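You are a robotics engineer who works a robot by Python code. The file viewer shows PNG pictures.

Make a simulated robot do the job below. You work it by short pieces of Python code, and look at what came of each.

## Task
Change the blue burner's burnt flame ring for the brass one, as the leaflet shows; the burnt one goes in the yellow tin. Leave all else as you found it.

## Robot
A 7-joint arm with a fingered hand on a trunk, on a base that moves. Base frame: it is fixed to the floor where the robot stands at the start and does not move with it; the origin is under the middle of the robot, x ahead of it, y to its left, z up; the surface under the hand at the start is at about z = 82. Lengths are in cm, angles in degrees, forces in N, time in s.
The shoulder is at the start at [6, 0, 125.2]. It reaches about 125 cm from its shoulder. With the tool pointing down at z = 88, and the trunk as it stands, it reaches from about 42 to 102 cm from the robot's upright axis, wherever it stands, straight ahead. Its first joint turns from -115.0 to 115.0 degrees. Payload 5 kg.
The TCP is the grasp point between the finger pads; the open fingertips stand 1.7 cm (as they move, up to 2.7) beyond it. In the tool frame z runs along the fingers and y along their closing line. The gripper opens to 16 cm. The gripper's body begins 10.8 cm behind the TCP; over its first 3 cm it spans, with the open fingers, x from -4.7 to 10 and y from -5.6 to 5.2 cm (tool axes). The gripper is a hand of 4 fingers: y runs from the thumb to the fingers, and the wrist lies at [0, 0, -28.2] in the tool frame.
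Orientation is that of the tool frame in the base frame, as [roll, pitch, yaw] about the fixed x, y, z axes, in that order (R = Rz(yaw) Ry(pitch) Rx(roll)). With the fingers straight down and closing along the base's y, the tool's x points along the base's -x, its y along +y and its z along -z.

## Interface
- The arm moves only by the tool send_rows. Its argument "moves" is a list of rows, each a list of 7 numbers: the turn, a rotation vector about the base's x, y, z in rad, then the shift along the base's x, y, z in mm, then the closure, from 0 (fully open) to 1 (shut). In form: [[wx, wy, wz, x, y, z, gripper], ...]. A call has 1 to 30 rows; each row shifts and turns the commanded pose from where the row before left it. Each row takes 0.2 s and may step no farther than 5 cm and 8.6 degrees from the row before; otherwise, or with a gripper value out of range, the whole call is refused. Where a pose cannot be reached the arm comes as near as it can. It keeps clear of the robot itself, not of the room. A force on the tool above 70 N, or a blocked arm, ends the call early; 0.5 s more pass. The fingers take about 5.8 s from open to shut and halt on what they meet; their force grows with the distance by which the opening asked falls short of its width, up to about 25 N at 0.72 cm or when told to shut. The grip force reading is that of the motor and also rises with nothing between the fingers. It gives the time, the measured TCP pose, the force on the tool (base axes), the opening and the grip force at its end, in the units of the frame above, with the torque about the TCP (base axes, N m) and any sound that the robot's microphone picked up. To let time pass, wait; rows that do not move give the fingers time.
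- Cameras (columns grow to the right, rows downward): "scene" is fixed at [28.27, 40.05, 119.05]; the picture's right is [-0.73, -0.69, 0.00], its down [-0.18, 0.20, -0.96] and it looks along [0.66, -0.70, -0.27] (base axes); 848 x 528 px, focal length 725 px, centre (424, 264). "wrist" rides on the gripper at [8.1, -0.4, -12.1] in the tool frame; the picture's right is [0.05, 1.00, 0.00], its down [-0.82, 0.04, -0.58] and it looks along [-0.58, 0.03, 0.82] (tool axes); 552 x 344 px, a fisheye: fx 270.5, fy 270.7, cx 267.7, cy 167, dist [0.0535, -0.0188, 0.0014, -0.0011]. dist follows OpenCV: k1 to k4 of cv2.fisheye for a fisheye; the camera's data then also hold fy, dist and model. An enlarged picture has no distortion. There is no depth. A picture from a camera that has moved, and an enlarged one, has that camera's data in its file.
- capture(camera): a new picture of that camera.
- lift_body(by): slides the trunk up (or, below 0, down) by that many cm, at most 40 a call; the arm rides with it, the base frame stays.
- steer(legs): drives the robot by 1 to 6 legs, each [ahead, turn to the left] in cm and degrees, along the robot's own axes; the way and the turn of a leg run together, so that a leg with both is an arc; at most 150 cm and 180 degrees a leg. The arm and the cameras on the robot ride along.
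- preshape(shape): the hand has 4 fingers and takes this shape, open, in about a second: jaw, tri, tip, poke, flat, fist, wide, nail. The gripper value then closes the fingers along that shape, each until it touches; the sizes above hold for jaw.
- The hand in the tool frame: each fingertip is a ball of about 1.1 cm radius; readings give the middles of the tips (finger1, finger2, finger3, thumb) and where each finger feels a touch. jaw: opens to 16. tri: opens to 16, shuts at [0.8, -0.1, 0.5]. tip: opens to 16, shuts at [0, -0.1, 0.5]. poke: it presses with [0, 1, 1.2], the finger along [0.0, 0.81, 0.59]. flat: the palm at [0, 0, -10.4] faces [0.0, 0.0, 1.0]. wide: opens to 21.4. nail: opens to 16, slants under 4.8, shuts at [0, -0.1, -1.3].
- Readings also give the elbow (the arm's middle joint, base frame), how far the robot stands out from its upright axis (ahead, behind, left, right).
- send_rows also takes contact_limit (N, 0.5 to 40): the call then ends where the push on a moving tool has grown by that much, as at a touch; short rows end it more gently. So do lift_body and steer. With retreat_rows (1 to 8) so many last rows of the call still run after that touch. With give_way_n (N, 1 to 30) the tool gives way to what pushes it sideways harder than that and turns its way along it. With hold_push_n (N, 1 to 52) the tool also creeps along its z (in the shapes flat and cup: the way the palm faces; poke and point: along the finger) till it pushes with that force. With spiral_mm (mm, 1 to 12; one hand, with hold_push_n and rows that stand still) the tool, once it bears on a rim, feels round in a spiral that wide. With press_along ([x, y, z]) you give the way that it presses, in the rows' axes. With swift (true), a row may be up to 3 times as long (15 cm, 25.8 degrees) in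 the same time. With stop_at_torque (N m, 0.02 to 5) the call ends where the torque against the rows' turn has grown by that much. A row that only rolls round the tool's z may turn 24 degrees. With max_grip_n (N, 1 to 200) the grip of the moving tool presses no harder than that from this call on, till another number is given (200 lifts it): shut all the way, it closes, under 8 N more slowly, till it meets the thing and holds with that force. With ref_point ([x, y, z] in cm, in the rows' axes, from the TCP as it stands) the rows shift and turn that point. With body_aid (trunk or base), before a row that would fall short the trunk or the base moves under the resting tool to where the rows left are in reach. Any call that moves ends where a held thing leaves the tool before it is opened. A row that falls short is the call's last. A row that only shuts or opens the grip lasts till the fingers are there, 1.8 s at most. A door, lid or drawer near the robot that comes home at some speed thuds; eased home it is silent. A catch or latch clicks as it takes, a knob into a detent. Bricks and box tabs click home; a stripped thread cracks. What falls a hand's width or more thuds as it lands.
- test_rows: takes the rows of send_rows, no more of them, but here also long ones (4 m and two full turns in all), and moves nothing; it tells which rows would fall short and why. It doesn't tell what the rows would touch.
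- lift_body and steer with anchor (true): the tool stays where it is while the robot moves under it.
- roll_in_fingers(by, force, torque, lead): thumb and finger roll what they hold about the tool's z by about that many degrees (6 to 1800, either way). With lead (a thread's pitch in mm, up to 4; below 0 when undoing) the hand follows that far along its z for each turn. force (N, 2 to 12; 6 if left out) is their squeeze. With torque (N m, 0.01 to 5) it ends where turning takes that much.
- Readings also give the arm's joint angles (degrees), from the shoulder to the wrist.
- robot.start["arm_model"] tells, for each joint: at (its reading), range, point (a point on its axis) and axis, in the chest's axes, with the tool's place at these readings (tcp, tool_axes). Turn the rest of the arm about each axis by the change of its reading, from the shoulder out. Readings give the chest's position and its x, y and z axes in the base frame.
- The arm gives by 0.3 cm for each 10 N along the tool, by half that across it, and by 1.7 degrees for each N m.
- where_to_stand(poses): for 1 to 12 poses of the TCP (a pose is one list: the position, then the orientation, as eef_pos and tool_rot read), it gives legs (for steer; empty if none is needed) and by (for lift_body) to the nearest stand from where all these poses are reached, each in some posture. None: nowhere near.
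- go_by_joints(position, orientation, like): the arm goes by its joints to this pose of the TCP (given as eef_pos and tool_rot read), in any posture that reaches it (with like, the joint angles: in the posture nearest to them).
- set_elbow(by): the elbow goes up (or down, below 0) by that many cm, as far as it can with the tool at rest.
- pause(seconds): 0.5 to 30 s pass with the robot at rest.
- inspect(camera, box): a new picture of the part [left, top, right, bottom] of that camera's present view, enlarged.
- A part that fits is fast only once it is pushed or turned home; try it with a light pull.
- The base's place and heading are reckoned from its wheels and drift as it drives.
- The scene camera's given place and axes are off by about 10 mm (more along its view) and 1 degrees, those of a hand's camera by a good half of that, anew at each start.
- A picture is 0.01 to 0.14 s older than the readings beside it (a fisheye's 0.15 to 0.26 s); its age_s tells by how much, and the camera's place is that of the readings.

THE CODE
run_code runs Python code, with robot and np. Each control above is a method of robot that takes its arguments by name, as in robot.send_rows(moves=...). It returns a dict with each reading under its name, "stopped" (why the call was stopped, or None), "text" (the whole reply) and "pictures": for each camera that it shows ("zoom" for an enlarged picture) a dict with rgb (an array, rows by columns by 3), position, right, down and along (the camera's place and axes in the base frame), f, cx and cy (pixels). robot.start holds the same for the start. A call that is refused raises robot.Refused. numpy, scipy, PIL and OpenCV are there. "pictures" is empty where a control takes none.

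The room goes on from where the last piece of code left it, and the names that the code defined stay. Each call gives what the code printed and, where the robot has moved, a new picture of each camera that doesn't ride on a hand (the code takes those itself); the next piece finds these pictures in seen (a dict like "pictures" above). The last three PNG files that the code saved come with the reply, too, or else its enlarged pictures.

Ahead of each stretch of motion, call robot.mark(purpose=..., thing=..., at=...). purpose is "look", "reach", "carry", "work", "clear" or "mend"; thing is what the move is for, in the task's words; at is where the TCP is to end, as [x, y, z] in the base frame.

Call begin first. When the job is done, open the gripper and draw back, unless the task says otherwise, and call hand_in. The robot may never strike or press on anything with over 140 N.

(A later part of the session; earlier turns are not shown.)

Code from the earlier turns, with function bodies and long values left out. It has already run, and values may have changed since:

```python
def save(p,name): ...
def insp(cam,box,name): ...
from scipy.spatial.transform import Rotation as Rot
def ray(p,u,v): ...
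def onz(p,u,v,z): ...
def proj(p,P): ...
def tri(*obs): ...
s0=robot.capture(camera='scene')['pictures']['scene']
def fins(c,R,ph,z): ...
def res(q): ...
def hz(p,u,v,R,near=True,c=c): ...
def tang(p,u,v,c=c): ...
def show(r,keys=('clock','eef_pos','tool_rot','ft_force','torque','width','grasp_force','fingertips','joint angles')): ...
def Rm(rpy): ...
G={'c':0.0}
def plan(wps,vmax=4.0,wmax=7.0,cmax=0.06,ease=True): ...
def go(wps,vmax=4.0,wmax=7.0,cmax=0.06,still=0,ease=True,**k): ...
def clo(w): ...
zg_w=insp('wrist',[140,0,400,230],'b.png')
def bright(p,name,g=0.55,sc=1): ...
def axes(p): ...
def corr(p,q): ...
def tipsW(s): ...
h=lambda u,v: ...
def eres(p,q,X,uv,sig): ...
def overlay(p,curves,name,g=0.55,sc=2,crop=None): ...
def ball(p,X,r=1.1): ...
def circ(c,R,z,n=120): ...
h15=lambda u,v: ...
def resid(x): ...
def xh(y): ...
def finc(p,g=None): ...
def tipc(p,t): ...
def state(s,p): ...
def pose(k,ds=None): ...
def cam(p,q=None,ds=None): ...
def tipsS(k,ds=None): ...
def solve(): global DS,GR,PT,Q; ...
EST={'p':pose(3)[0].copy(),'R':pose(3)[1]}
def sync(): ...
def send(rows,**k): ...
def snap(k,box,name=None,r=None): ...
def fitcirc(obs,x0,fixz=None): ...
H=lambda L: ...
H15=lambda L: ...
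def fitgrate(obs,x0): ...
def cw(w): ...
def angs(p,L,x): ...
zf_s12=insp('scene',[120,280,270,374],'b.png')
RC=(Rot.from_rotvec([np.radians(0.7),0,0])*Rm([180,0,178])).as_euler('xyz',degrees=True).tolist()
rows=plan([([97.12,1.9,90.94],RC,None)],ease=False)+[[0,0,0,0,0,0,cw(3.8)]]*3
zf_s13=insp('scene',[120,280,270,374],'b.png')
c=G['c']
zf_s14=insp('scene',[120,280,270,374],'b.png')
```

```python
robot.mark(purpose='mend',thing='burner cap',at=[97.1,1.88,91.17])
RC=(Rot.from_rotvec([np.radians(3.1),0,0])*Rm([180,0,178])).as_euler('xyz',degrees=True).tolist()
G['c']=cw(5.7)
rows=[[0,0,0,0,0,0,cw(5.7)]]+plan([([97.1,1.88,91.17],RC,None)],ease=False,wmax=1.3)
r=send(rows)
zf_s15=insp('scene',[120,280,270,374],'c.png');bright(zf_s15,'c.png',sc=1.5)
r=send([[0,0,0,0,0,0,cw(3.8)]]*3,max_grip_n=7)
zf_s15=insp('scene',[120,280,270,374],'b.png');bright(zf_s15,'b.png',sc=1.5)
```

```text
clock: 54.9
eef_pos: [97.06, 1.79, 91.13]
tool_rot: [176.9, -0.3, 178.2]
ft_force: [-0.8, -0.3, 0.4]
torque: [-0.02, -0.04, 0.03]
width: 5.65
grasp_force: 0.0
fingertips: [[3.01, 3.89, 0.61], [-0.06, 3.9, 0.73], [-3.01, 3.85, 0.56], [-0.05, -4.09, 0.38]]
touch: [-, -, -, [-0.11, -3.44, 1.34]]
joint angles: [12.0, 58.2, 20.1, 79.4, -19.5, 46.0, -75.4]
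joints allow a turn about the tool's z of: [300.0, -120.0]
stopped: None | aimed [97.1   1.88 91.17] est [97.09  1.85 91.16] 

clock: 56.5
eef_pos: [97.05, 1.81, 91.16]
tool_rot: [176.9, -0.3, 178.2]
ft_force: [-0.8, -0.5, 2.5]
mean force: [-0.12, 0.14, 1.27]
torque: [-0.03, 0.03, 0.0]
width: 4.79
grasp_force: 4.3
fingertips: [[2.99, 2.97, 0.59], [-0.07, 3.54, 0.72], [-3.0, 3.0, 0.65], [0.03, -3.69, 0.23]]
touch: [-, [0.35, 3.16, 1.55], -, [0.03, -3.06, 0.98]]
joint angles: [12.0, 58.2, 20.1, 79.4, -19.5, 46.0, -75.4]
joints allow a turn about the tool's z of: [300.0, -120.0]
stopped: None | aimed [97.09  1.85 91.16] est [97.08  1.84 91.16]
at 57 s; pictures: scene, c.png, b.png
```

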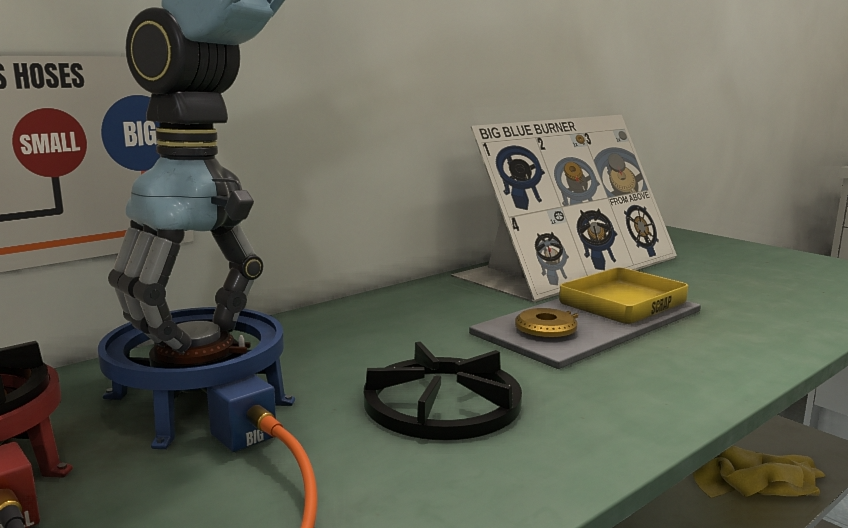

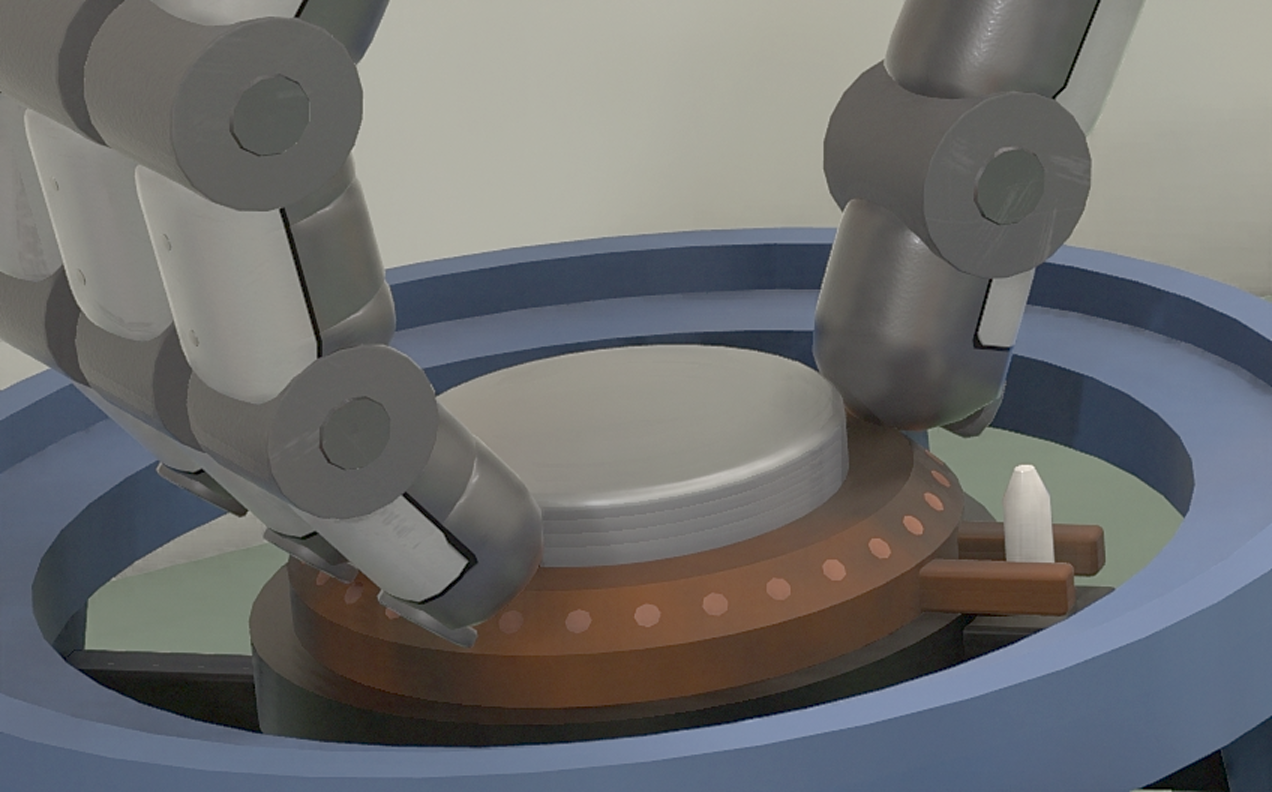

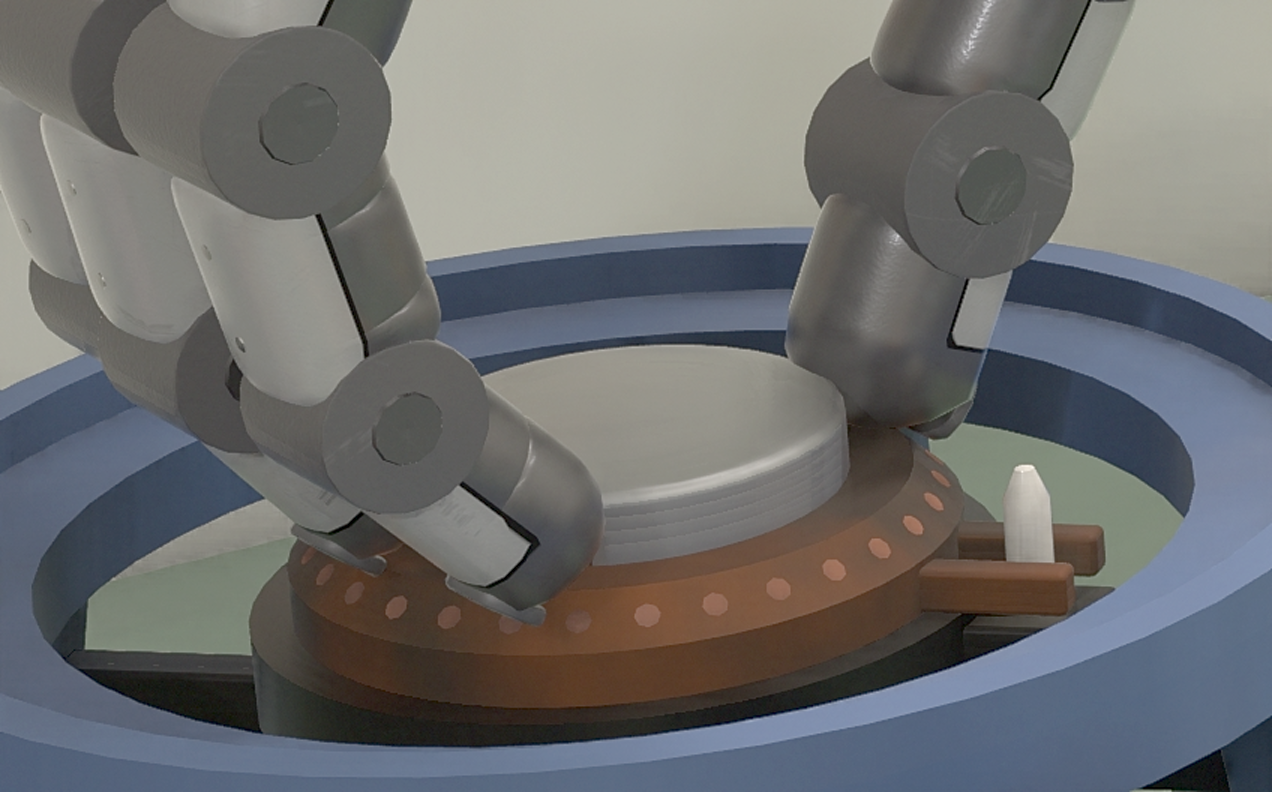

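```python
GRIP_C=dict(p=EST['p'].copy(),R=EST['R'])
robot.mark(purpose='carry',thing='burner cap',at=[95,-18,84.3])
c=G['c']
r=send([[0,0,0,0,0,dz,c] for dz in (1.5,2.5,3,3)]+[[0,0,0,0,0,0,c]]*3)
zf_s16=insp('scene',[120,280,270,374],'b.png');bright(zf_s16,'b.png',sc=1.5)
zc16=snap(16,[160,60,380,270],'a.png')
```

```text
clock: 57.9
eef_pos: [97.06, 1.89, 92.14]
tool_rot: [176.9, -0.3, 178.2]
ft_force: [0.4, 0.4, 0.4]
mean force: [-0.57, 0.11, 0.12]
torque: [-0.04, 0.02, -0.01]
width: 3.76
grasp_force: 0.1
fingertips: [[3.0, 2.87, 0.58], [-0.07, 2.89, 0.75], [-3.01, 2.86, 0.61], [-0.03, -3.14, 0.42]]
touch: [-, -, -, [0.01, -2.58, 1.46]]
joint angles: [12.2, 57.5, 20.3, 79.5, -19.4, 46.6, -75.5]
joints allow a turn about the tool's z of: [300.0, -120.0]
stopped in row 6: the held thing left the tool; the commanded pose is now the measured one
stopped: stopped in row 6: the held thing left the tool; the commanded pose is now the measured one | aimed [97.08  1.84 92.16] est [97.06  1.89 92.14]
at 58 s; pictures: scene, b.png, a.png
```

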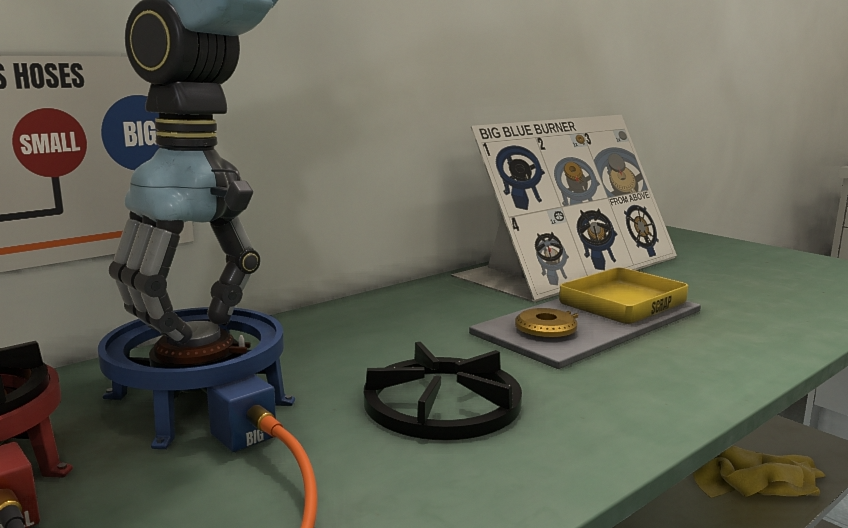

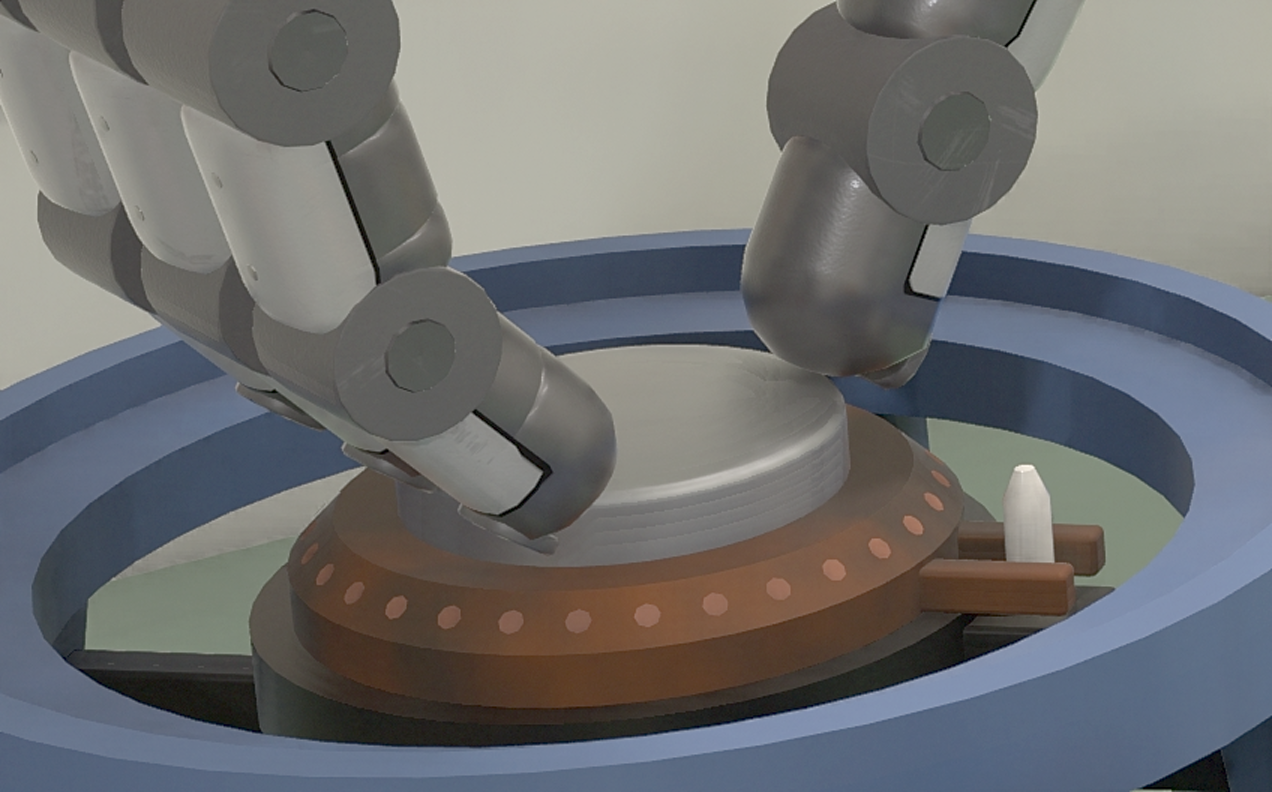

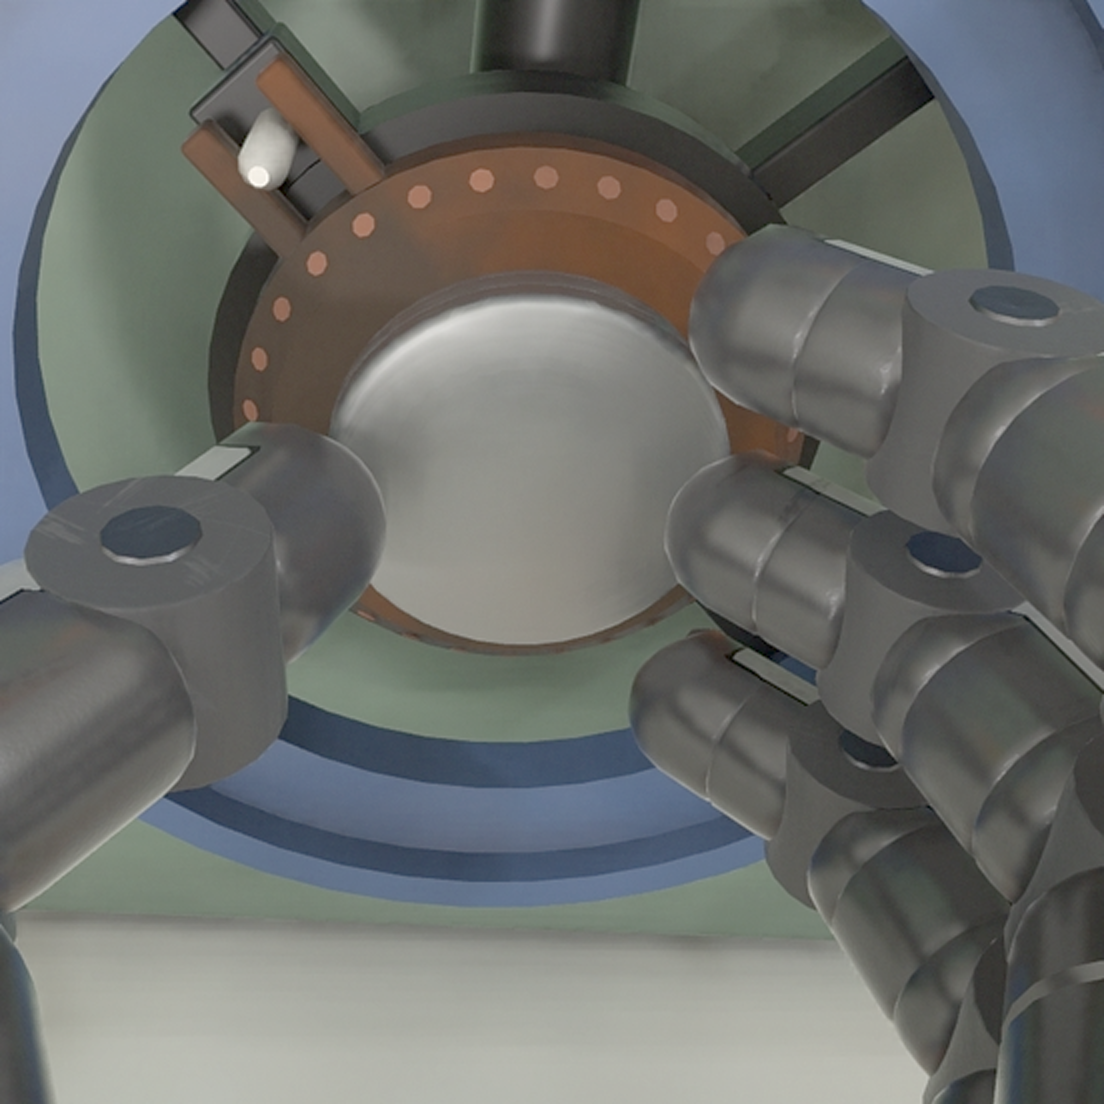

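```python
robot.mark(purpose='mend',thing='burner cap',at=[97.1,1.85,93.5])
r=go([([97.1,1.88,93.5],178,cw(5))],vmax=1.0,ease=False)
r=show(robot.preshape(shape='nail'));G['c']=0.0;sync()
robot.mark(purpose='reach',thing='burner cap',at=[97.1,1.85,92.6])
r=send([[0,0,0,0,0,0,clo(11)],[0,0,0,0,0,0,clo(7)],[0,0,0,0,0,-5,clo(6.0)],[0,0,0,0,0,-4,clo(6.0)],[0,0,0,0,0,0,clo(6.0)]])
zf_s17=insp('scene',[110,260,290,372],'b.png');bright(zf_s17,'b.png',sc=1.5)
zc17=snap(17,[130,60,410,300],'a.png')
```

```text
clock: 58.8
eef_pos: [97.04, 1.77, 93.4]
tool_rot: [180.0, 0.1, 178.2]
ft_force: [0.0, 0.5, -0.1]
torque: [0.02, 0.0, 0.0]
width: 4.88
grasp_force: 0.0
fingertips: [[3.07, 3.58, 0.7], [0.03, 3.53, 0.75], [-3.09, 3.59, 0.62], [0.06, -3.72, 0.37]]
joint angles: [10.0, 56.0, 18.4, 79.9, -20.8, 47.4, -73.3]
joints allow a turn about the tool's z of: [290.0, -120.0]
stopped: None | aimed [97.1   1.88 93.5 ] est [97.08  1.85 93.47] 

clock: 59.7
eef_pos: [97.05, 1.78, 93.42]
tool_rot: [-179.9, 0.1, 178.2]
ft_force: [-0.8, 1.6, 0.1]
torque: [-0.03, 0.04, -0.02]
width: 16.02
grasp_force: 0.1
shape: nail
fingertips: [[2.95, 12.23, -1.26], [-0.07, 8.92, 0.68], [-3.0, 11.77, -0.9], [0.0, -8.9, 0.59]]
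joint angles: [10.0, 56.0, 18.4, 79.8, -20.8, 47.5, -73.3]
elbow: [61.27, -6.38, 149.48]
trunk travel left (down, up): [-60.7, 38.3]
robot x, y, heading: [12.01, -0.05, 0.0]
stands out: [91.4, 31.0, 35.0, 35.0]
chest position: [11.83, 0.01, 125.19]
chest axes: [[1.0, 0.0007, -0.0001], [-0.0007, 1.0, 0.0], [0.0001, 0.0, 1.0]]
clock: 63.6
eef_pos: [97.13, 1.77, 92.57]
tool_rot: [-179.9, 0.1, 178.2]
ft_force: [0.0, 0.3, -0.4]
torque: [0.01, -0.01, 0.01]
width: 6.08
grasp_force: 0.1
fingertips: [[3.03, 12.24, -1.31], [-0.01, 3.96, -0.22], [-2.96, 12.01, -1.04], [-0.04, -4.29, -0.32]]
joint angles: [9.8, 56.7, 18.2, 79.6, -20.9, 46.9, -73.2]
joints allow a turn about the tool's z of: [290.0, -120.0]
stopped: None | aimed [97.08  1.85 92.57] est [97.1   1.82 92.57]
at 64 s; pictures: scene, b.png, a.png
```

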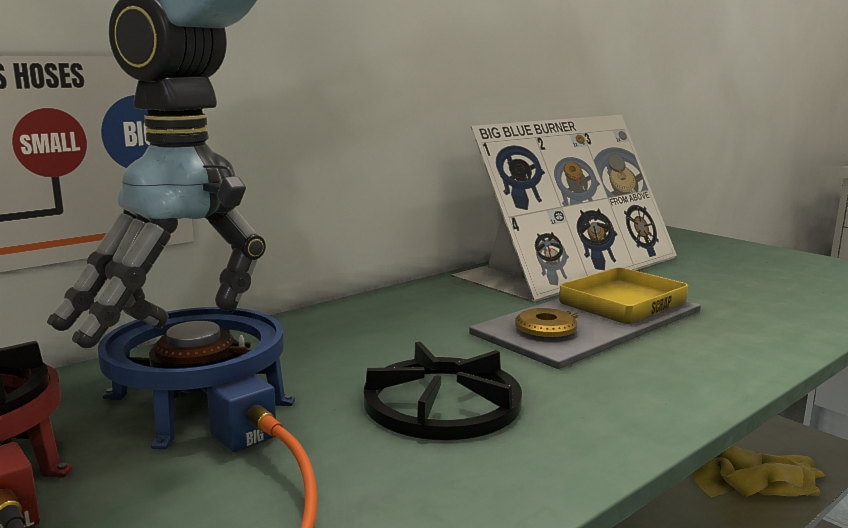

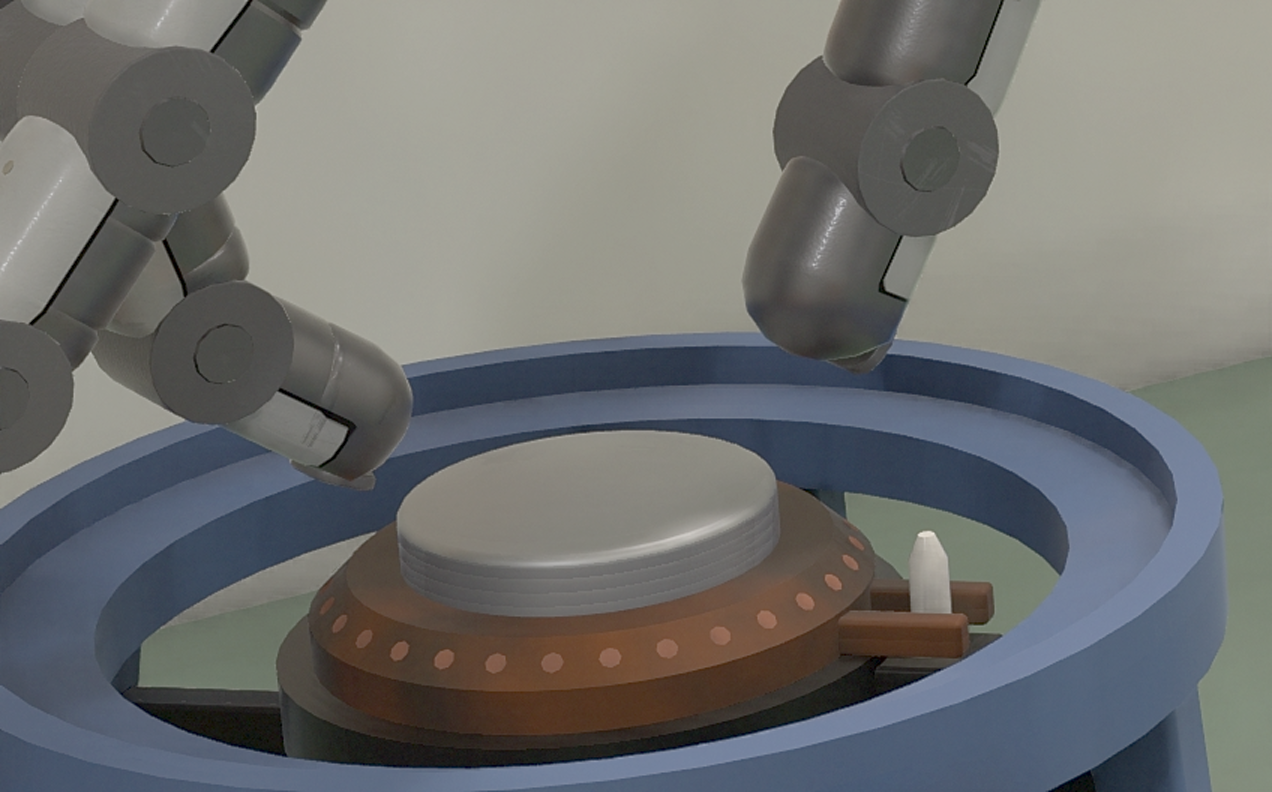

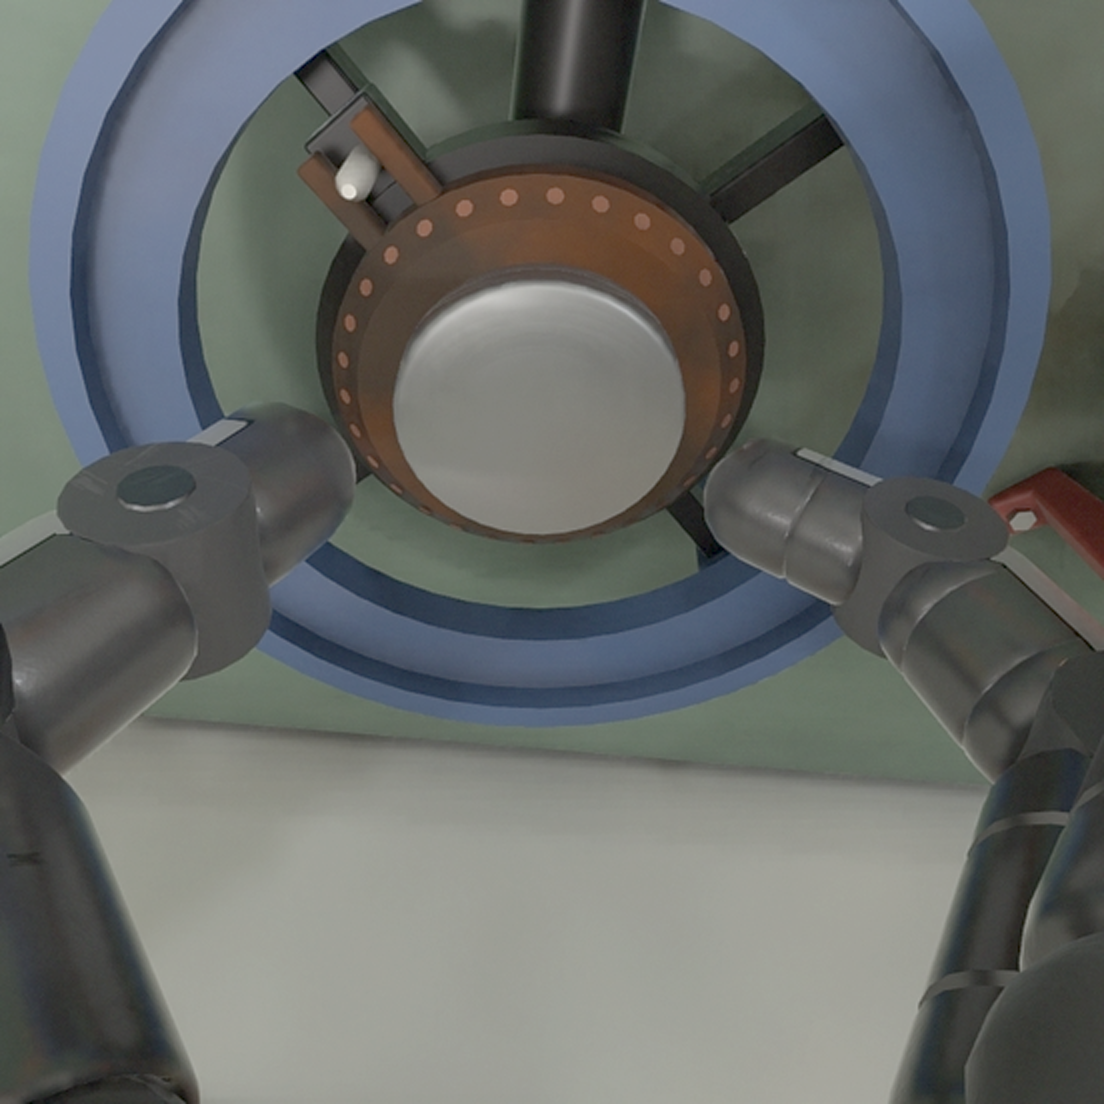

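```python
pc=cam(zc17);P,R=pose(17)
x,e=fitcirc([(zc17,H([(392,405),(686,405),(540,535),(450,508),(630,508),(405,355),(672,350)]))],[97,1.9,90.1,2.7],fixz=90.15);print(x,e,R.inv().apply(x[:3]-P))
for uv in[(355,472),(704,495)]: print('pad',R.inv().apply(onz(pc,*h(*uv),P[2]+0.3+0.2)-P))
print('red fin',tri((cam(s0),37,342),(cam(zg_w),*h(1008,683))))
p=insp('scene',[205,265,265,315],'a.png');bright(p,'a.png')
p=insp('scene',[120,290,180,335],'b.png');bright(p,'b.png')
p=insp('scene',[190,315,240,350],'c.png');bright(p,'c.png')
```

```text
[97.19  1.76 90.15  2.87] 0.008 [-0.05 -0.01  2.38]
pad [ 0.48 -3.08 -0.5 ]
pad [ 0.31  2.76 -0.5 ]
red fin (array([98.93, 16.5 , 92.41]), [0.56, 0.56])
at 64 s; pictures: a.png, b.png, c.png
```

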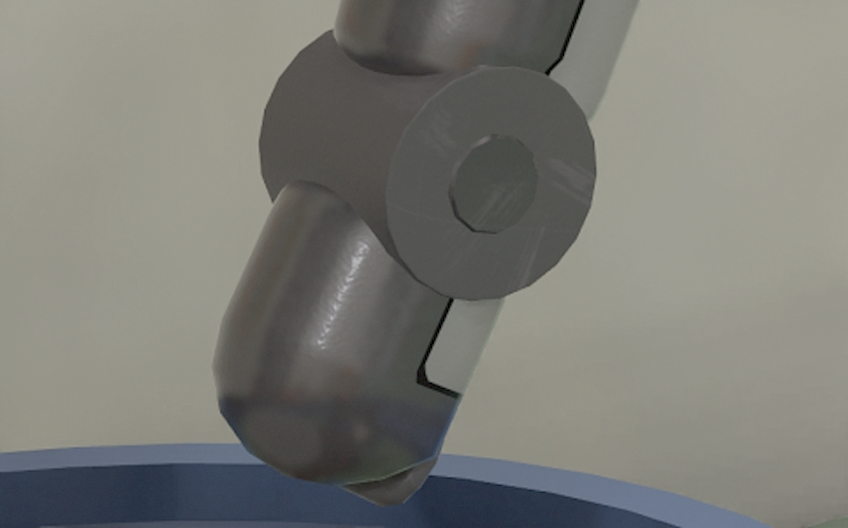

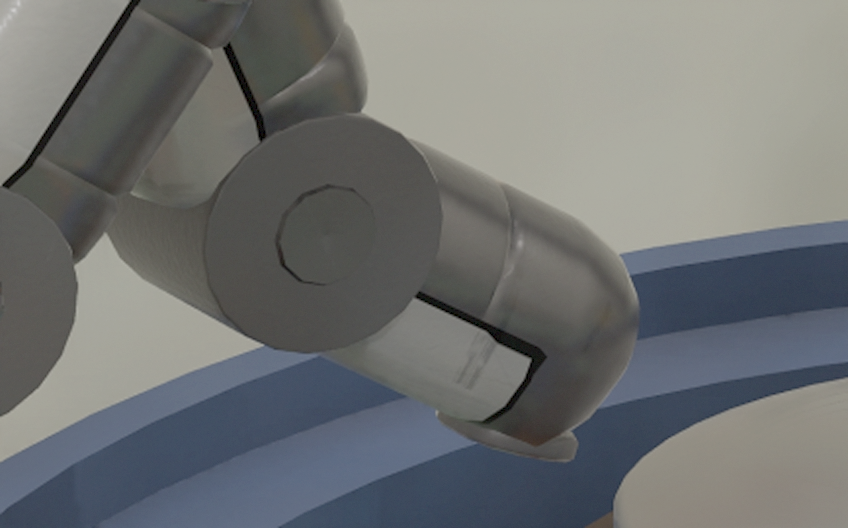

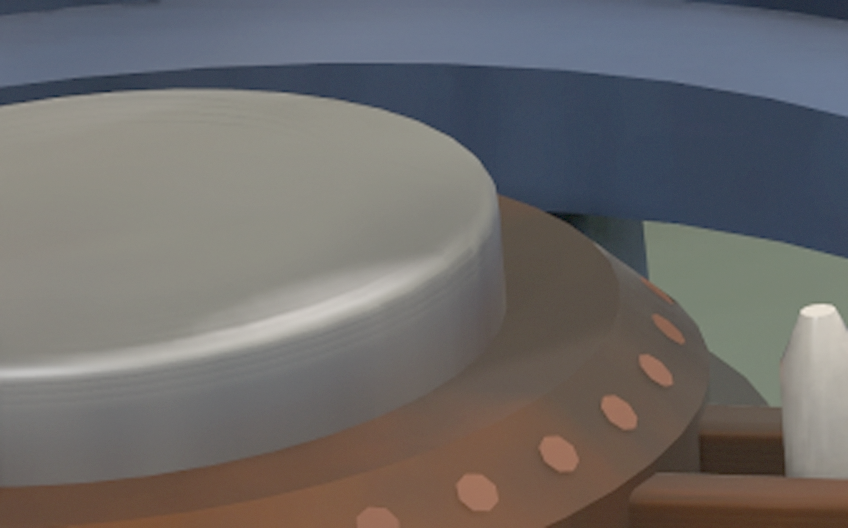

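```python
robot.mark(purpose='reach',thing='burner cap',at=[97.1,1.95,90.0])
RC=(Rot.from_rotvec([np.radians(0.8),0,0])*Rm([180,0,178])).as_euler('xyz',degrees=True).tolist()
G['c']=clo(5.55)
rows=plan([([97.1,1.95,90.9],RC,None)],vmax=0.45,ease=False)+[[0,0,0,0,0,-1.3,G['c']]]*11
r=send(rows,contact_limit=3.5)
zf_s18=insp('scene',[120,280,270,374],'b.png');bright(zf_s18,'b.png',sc=1.5)
zc18=snap(18,[160,60,380,270],'a.png')
```

```text
clock: 66.7
eef_pos: [97.14, 1.91, 89.96]
tool_rot: [179.3, 0.1, 177.7]
ft_force: [-0.1, -0.2, 0.6]
torque: [-0.01, 0.0, -0.04]
width: 5.51
grasp_force: 0.1
fingertips: [[3.03, 12.24, -1.31], [0.0, 3.81, -0.55], [-3.02, 12.45, -1.49], [0.02, -3.98, -0.83]]
touch: [-, -, -, [-0.83, -3.7, 0.64]]
joint angles: [9.9, 58.7, 18.1, 79.2, -20.9, 45.2, -73.0]
joints allow a turn about the tool's z of: [290.0, -120.0]
stopped in row 13: the force on the tool changed by as much as was asked; the commanded pose now lies on the row's line, as far along as the tool got
stopped: stopped in row 13: the force on the tool changed by as much as was asked; the commanded pose now lies on the row's line, as far along as the tool got | aimed [97.1   1.95 89.47] est [97.14  1.91 89.96]
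at 67 s; pictures: scene, b.png, a.png
```

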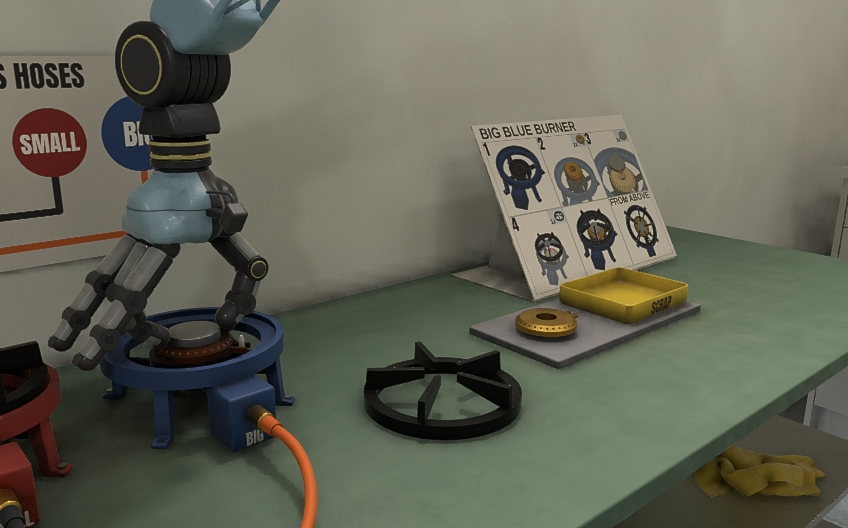

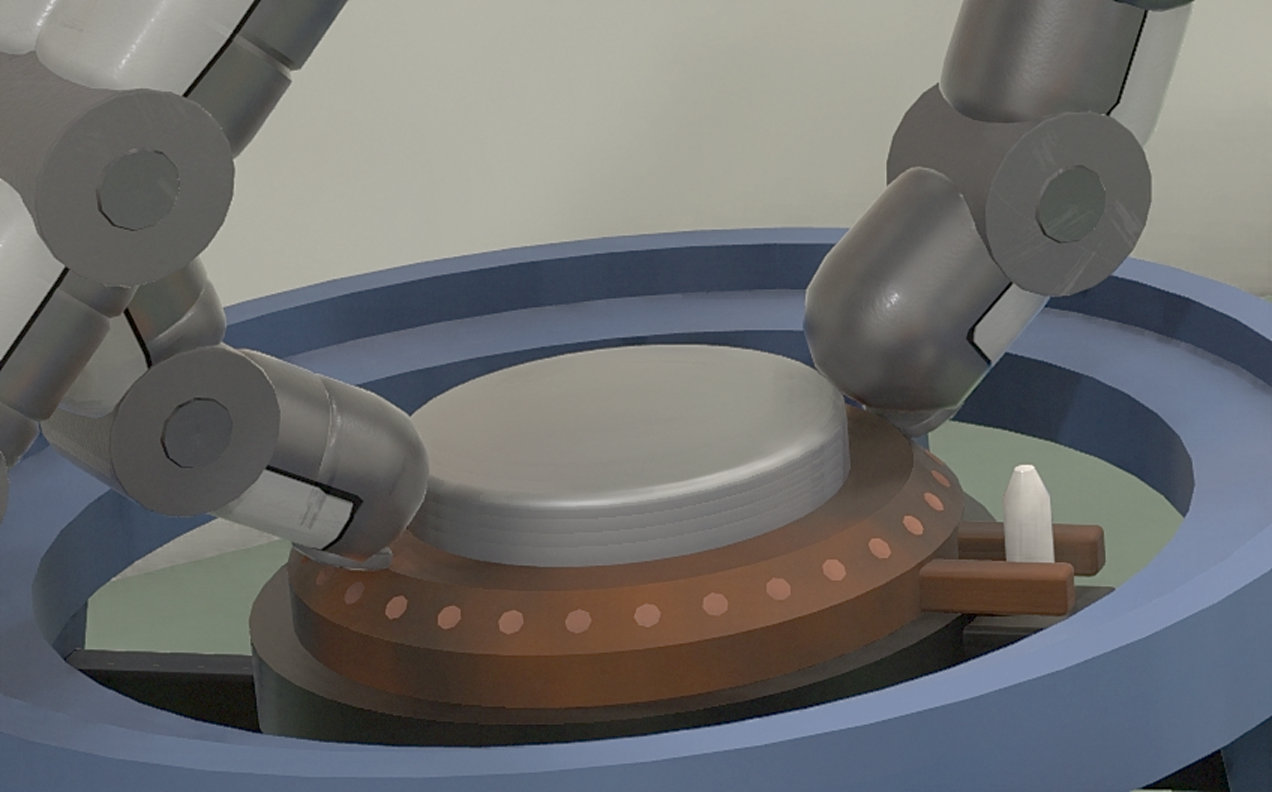

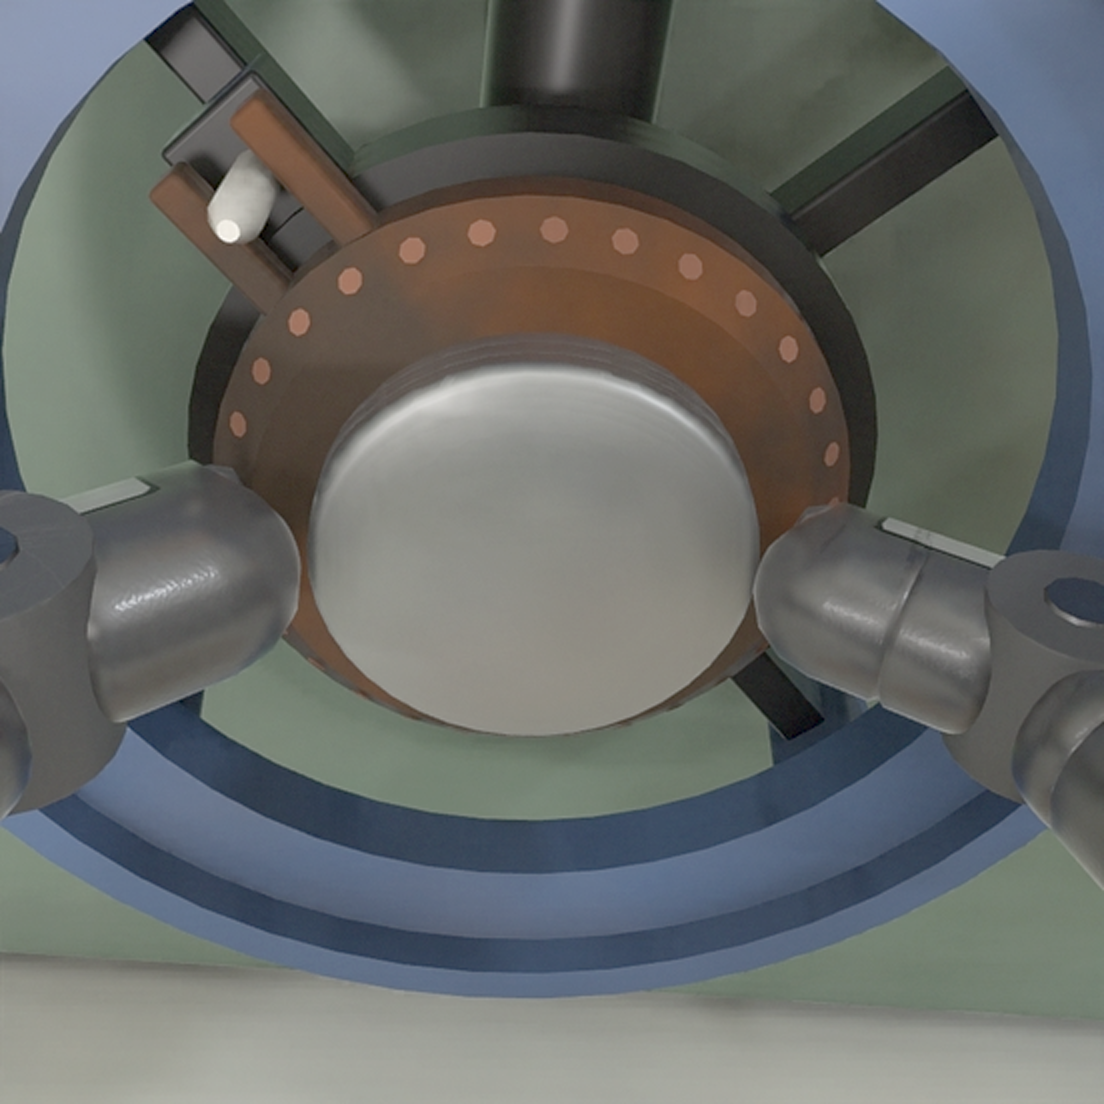

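```python
robot.mark(purpose='reach',thing='burner cap',at=[97.1,1.95,89.6])
c1=clo(5.1)
r=send([[0,0,0,0,0.4,-1.3,c1],[0,0,0,0,0,-1.2,c1]]+[[0,0,0,0,0,0,c1]]*3,hold_push_n=3,max_grip_n=8)
zf_s19=insp('scene',[120,280,270,374],'b.png');bright(zf_s19,'b.png',sc=1.5)
zc19=snap(19,[160,60,380,270],'a.png')
```

```text
clock: 67.8
eef_pos: [97.14, 1.92, 89.94]
tool_rot: [179.6, 0.1, 177.7]
ft_force: [0.4, -2.5, 2.7]
mean force: [-0.26, -2.5, 3.97]
torque: [-0.14, -0.03, -0.05]
width: 5.41
grasp_force: 4.9
fingertips: [[3.04, 10.95, -0.3], [0.05, 3.54, -0.72], [-3.01, 10.84, -0.25], [-0.06, -4.23, -0.94]]
touch: [-, [-0.03, 2.69, -0.36], -, [-0.79, -3.7, 0.55]]
joint angles: [9.8, 58.7, 17.9, 79.3, -21.0, 45.0, -72.8]
joints allow a turn about the tool's z of: [290.0, -120.0]
stopped: None | aimed [97.14  1.95 89.71] est [97.14  1.92 89.94]
at 68 s; pictures: scene, b.png, a.png
```

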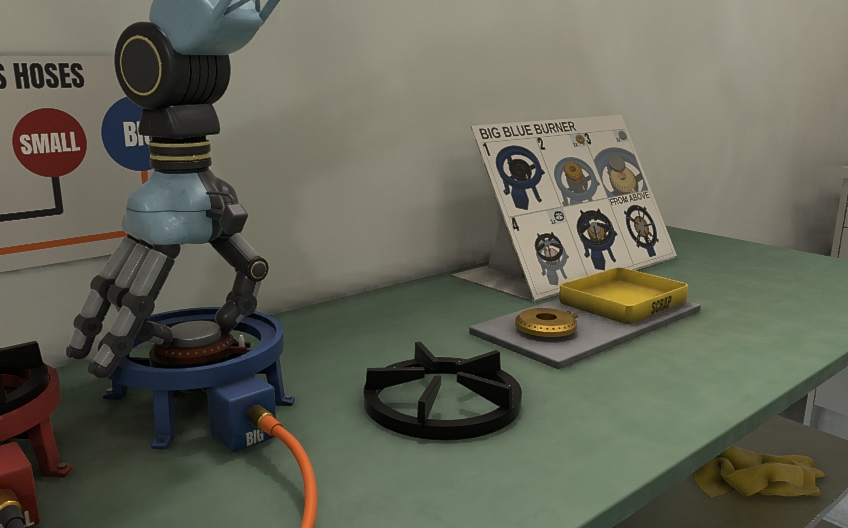

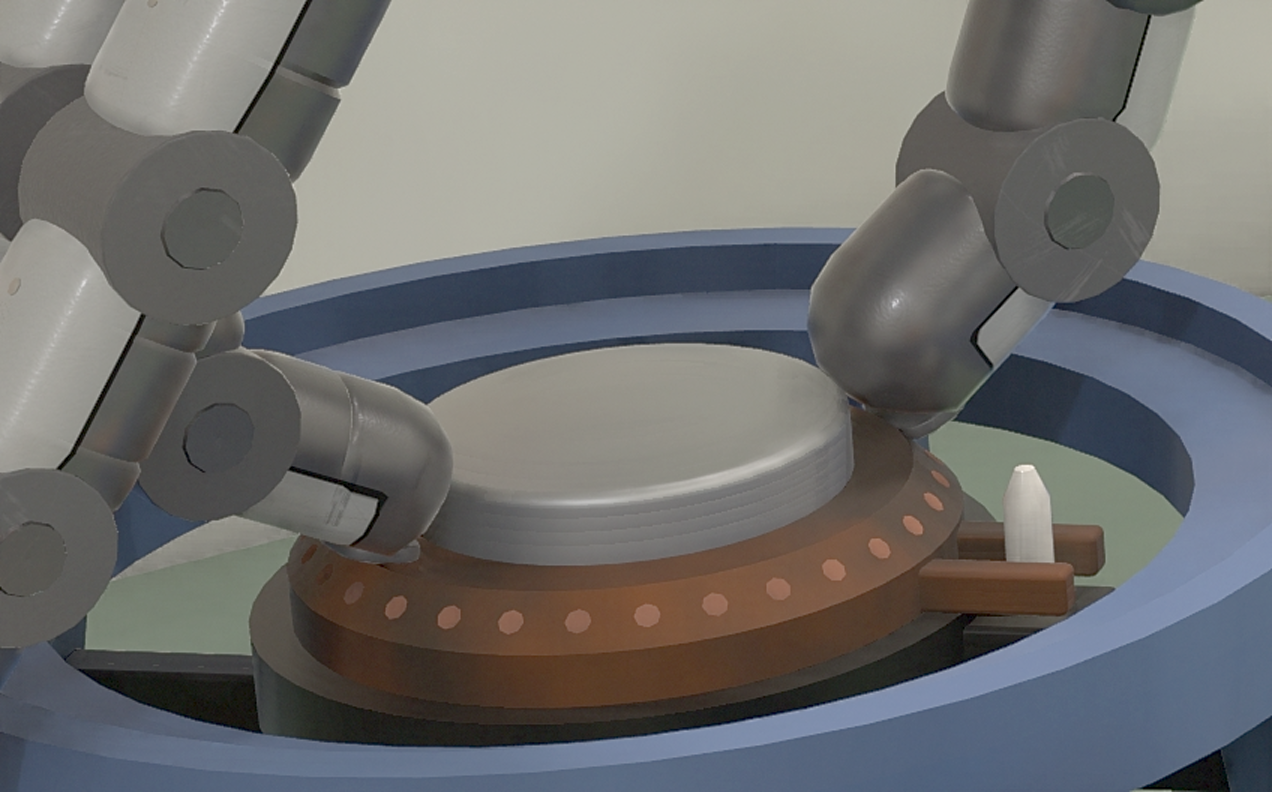

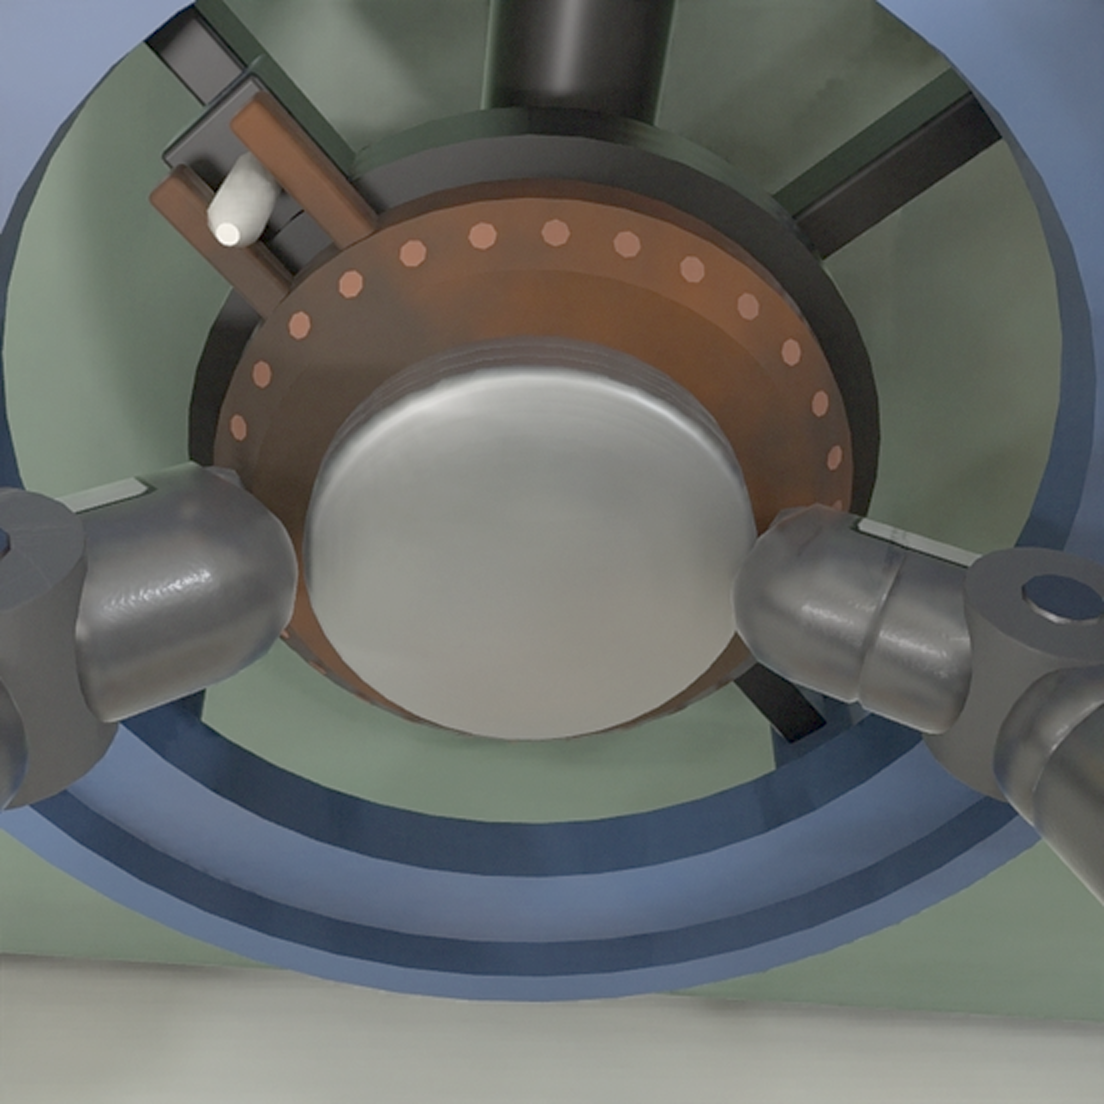

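```python
c1=clo(3.5)
r=send([[float(np.radians(-1.0)),0,0,0,0.3,0.6,G['c']]]*2+[[0,0,0,0,0,0,c1]]*3,max_grip_n=8)
zf_s20=insp('scene',[120,280,270,374],'b.png');bright(zf_s20,'b.png',sc=1.5)
zc20=snap(20,[160,60,380,270],'a.png')
```

```text
clock: 68.7
eef_pos: [97.14, 1.91, 89.92]
tool_rot: [-178.9, -0.1, 178.2]
ft_force: [0.6, 0.0, -0.8]
torque: [0.03, 0.06, 0.02]
width: 5.33
grasp_force: 7.1
fingertips: [[2.98, 10.92, -0.27], [-0.02, 3.4, -0.77], [-3.02, 10.83, -0.21], [0.0, -3.77, -1.06]]
touch: [-, [-0.09, 2.5, -0.5], -, [0.06, -2.81, -0.47]]
joint angles: [8.6, 58.6, 17.0, 79.1, -21.8, 45.6, -72.0]
joints allow a turn about the tool's z of: [290.0, -120.0]
stopped in row 2: the held thing left the tool; the commanded pose is now the measured one
stopped: stopped in row 2: the held thing left the tool; the commanded pose is now the measured one | aimed [97.14  1.98 90.06] est [97.14  1.91 89.92]
at 69 s; pictures: scene, b.png, a.png
```

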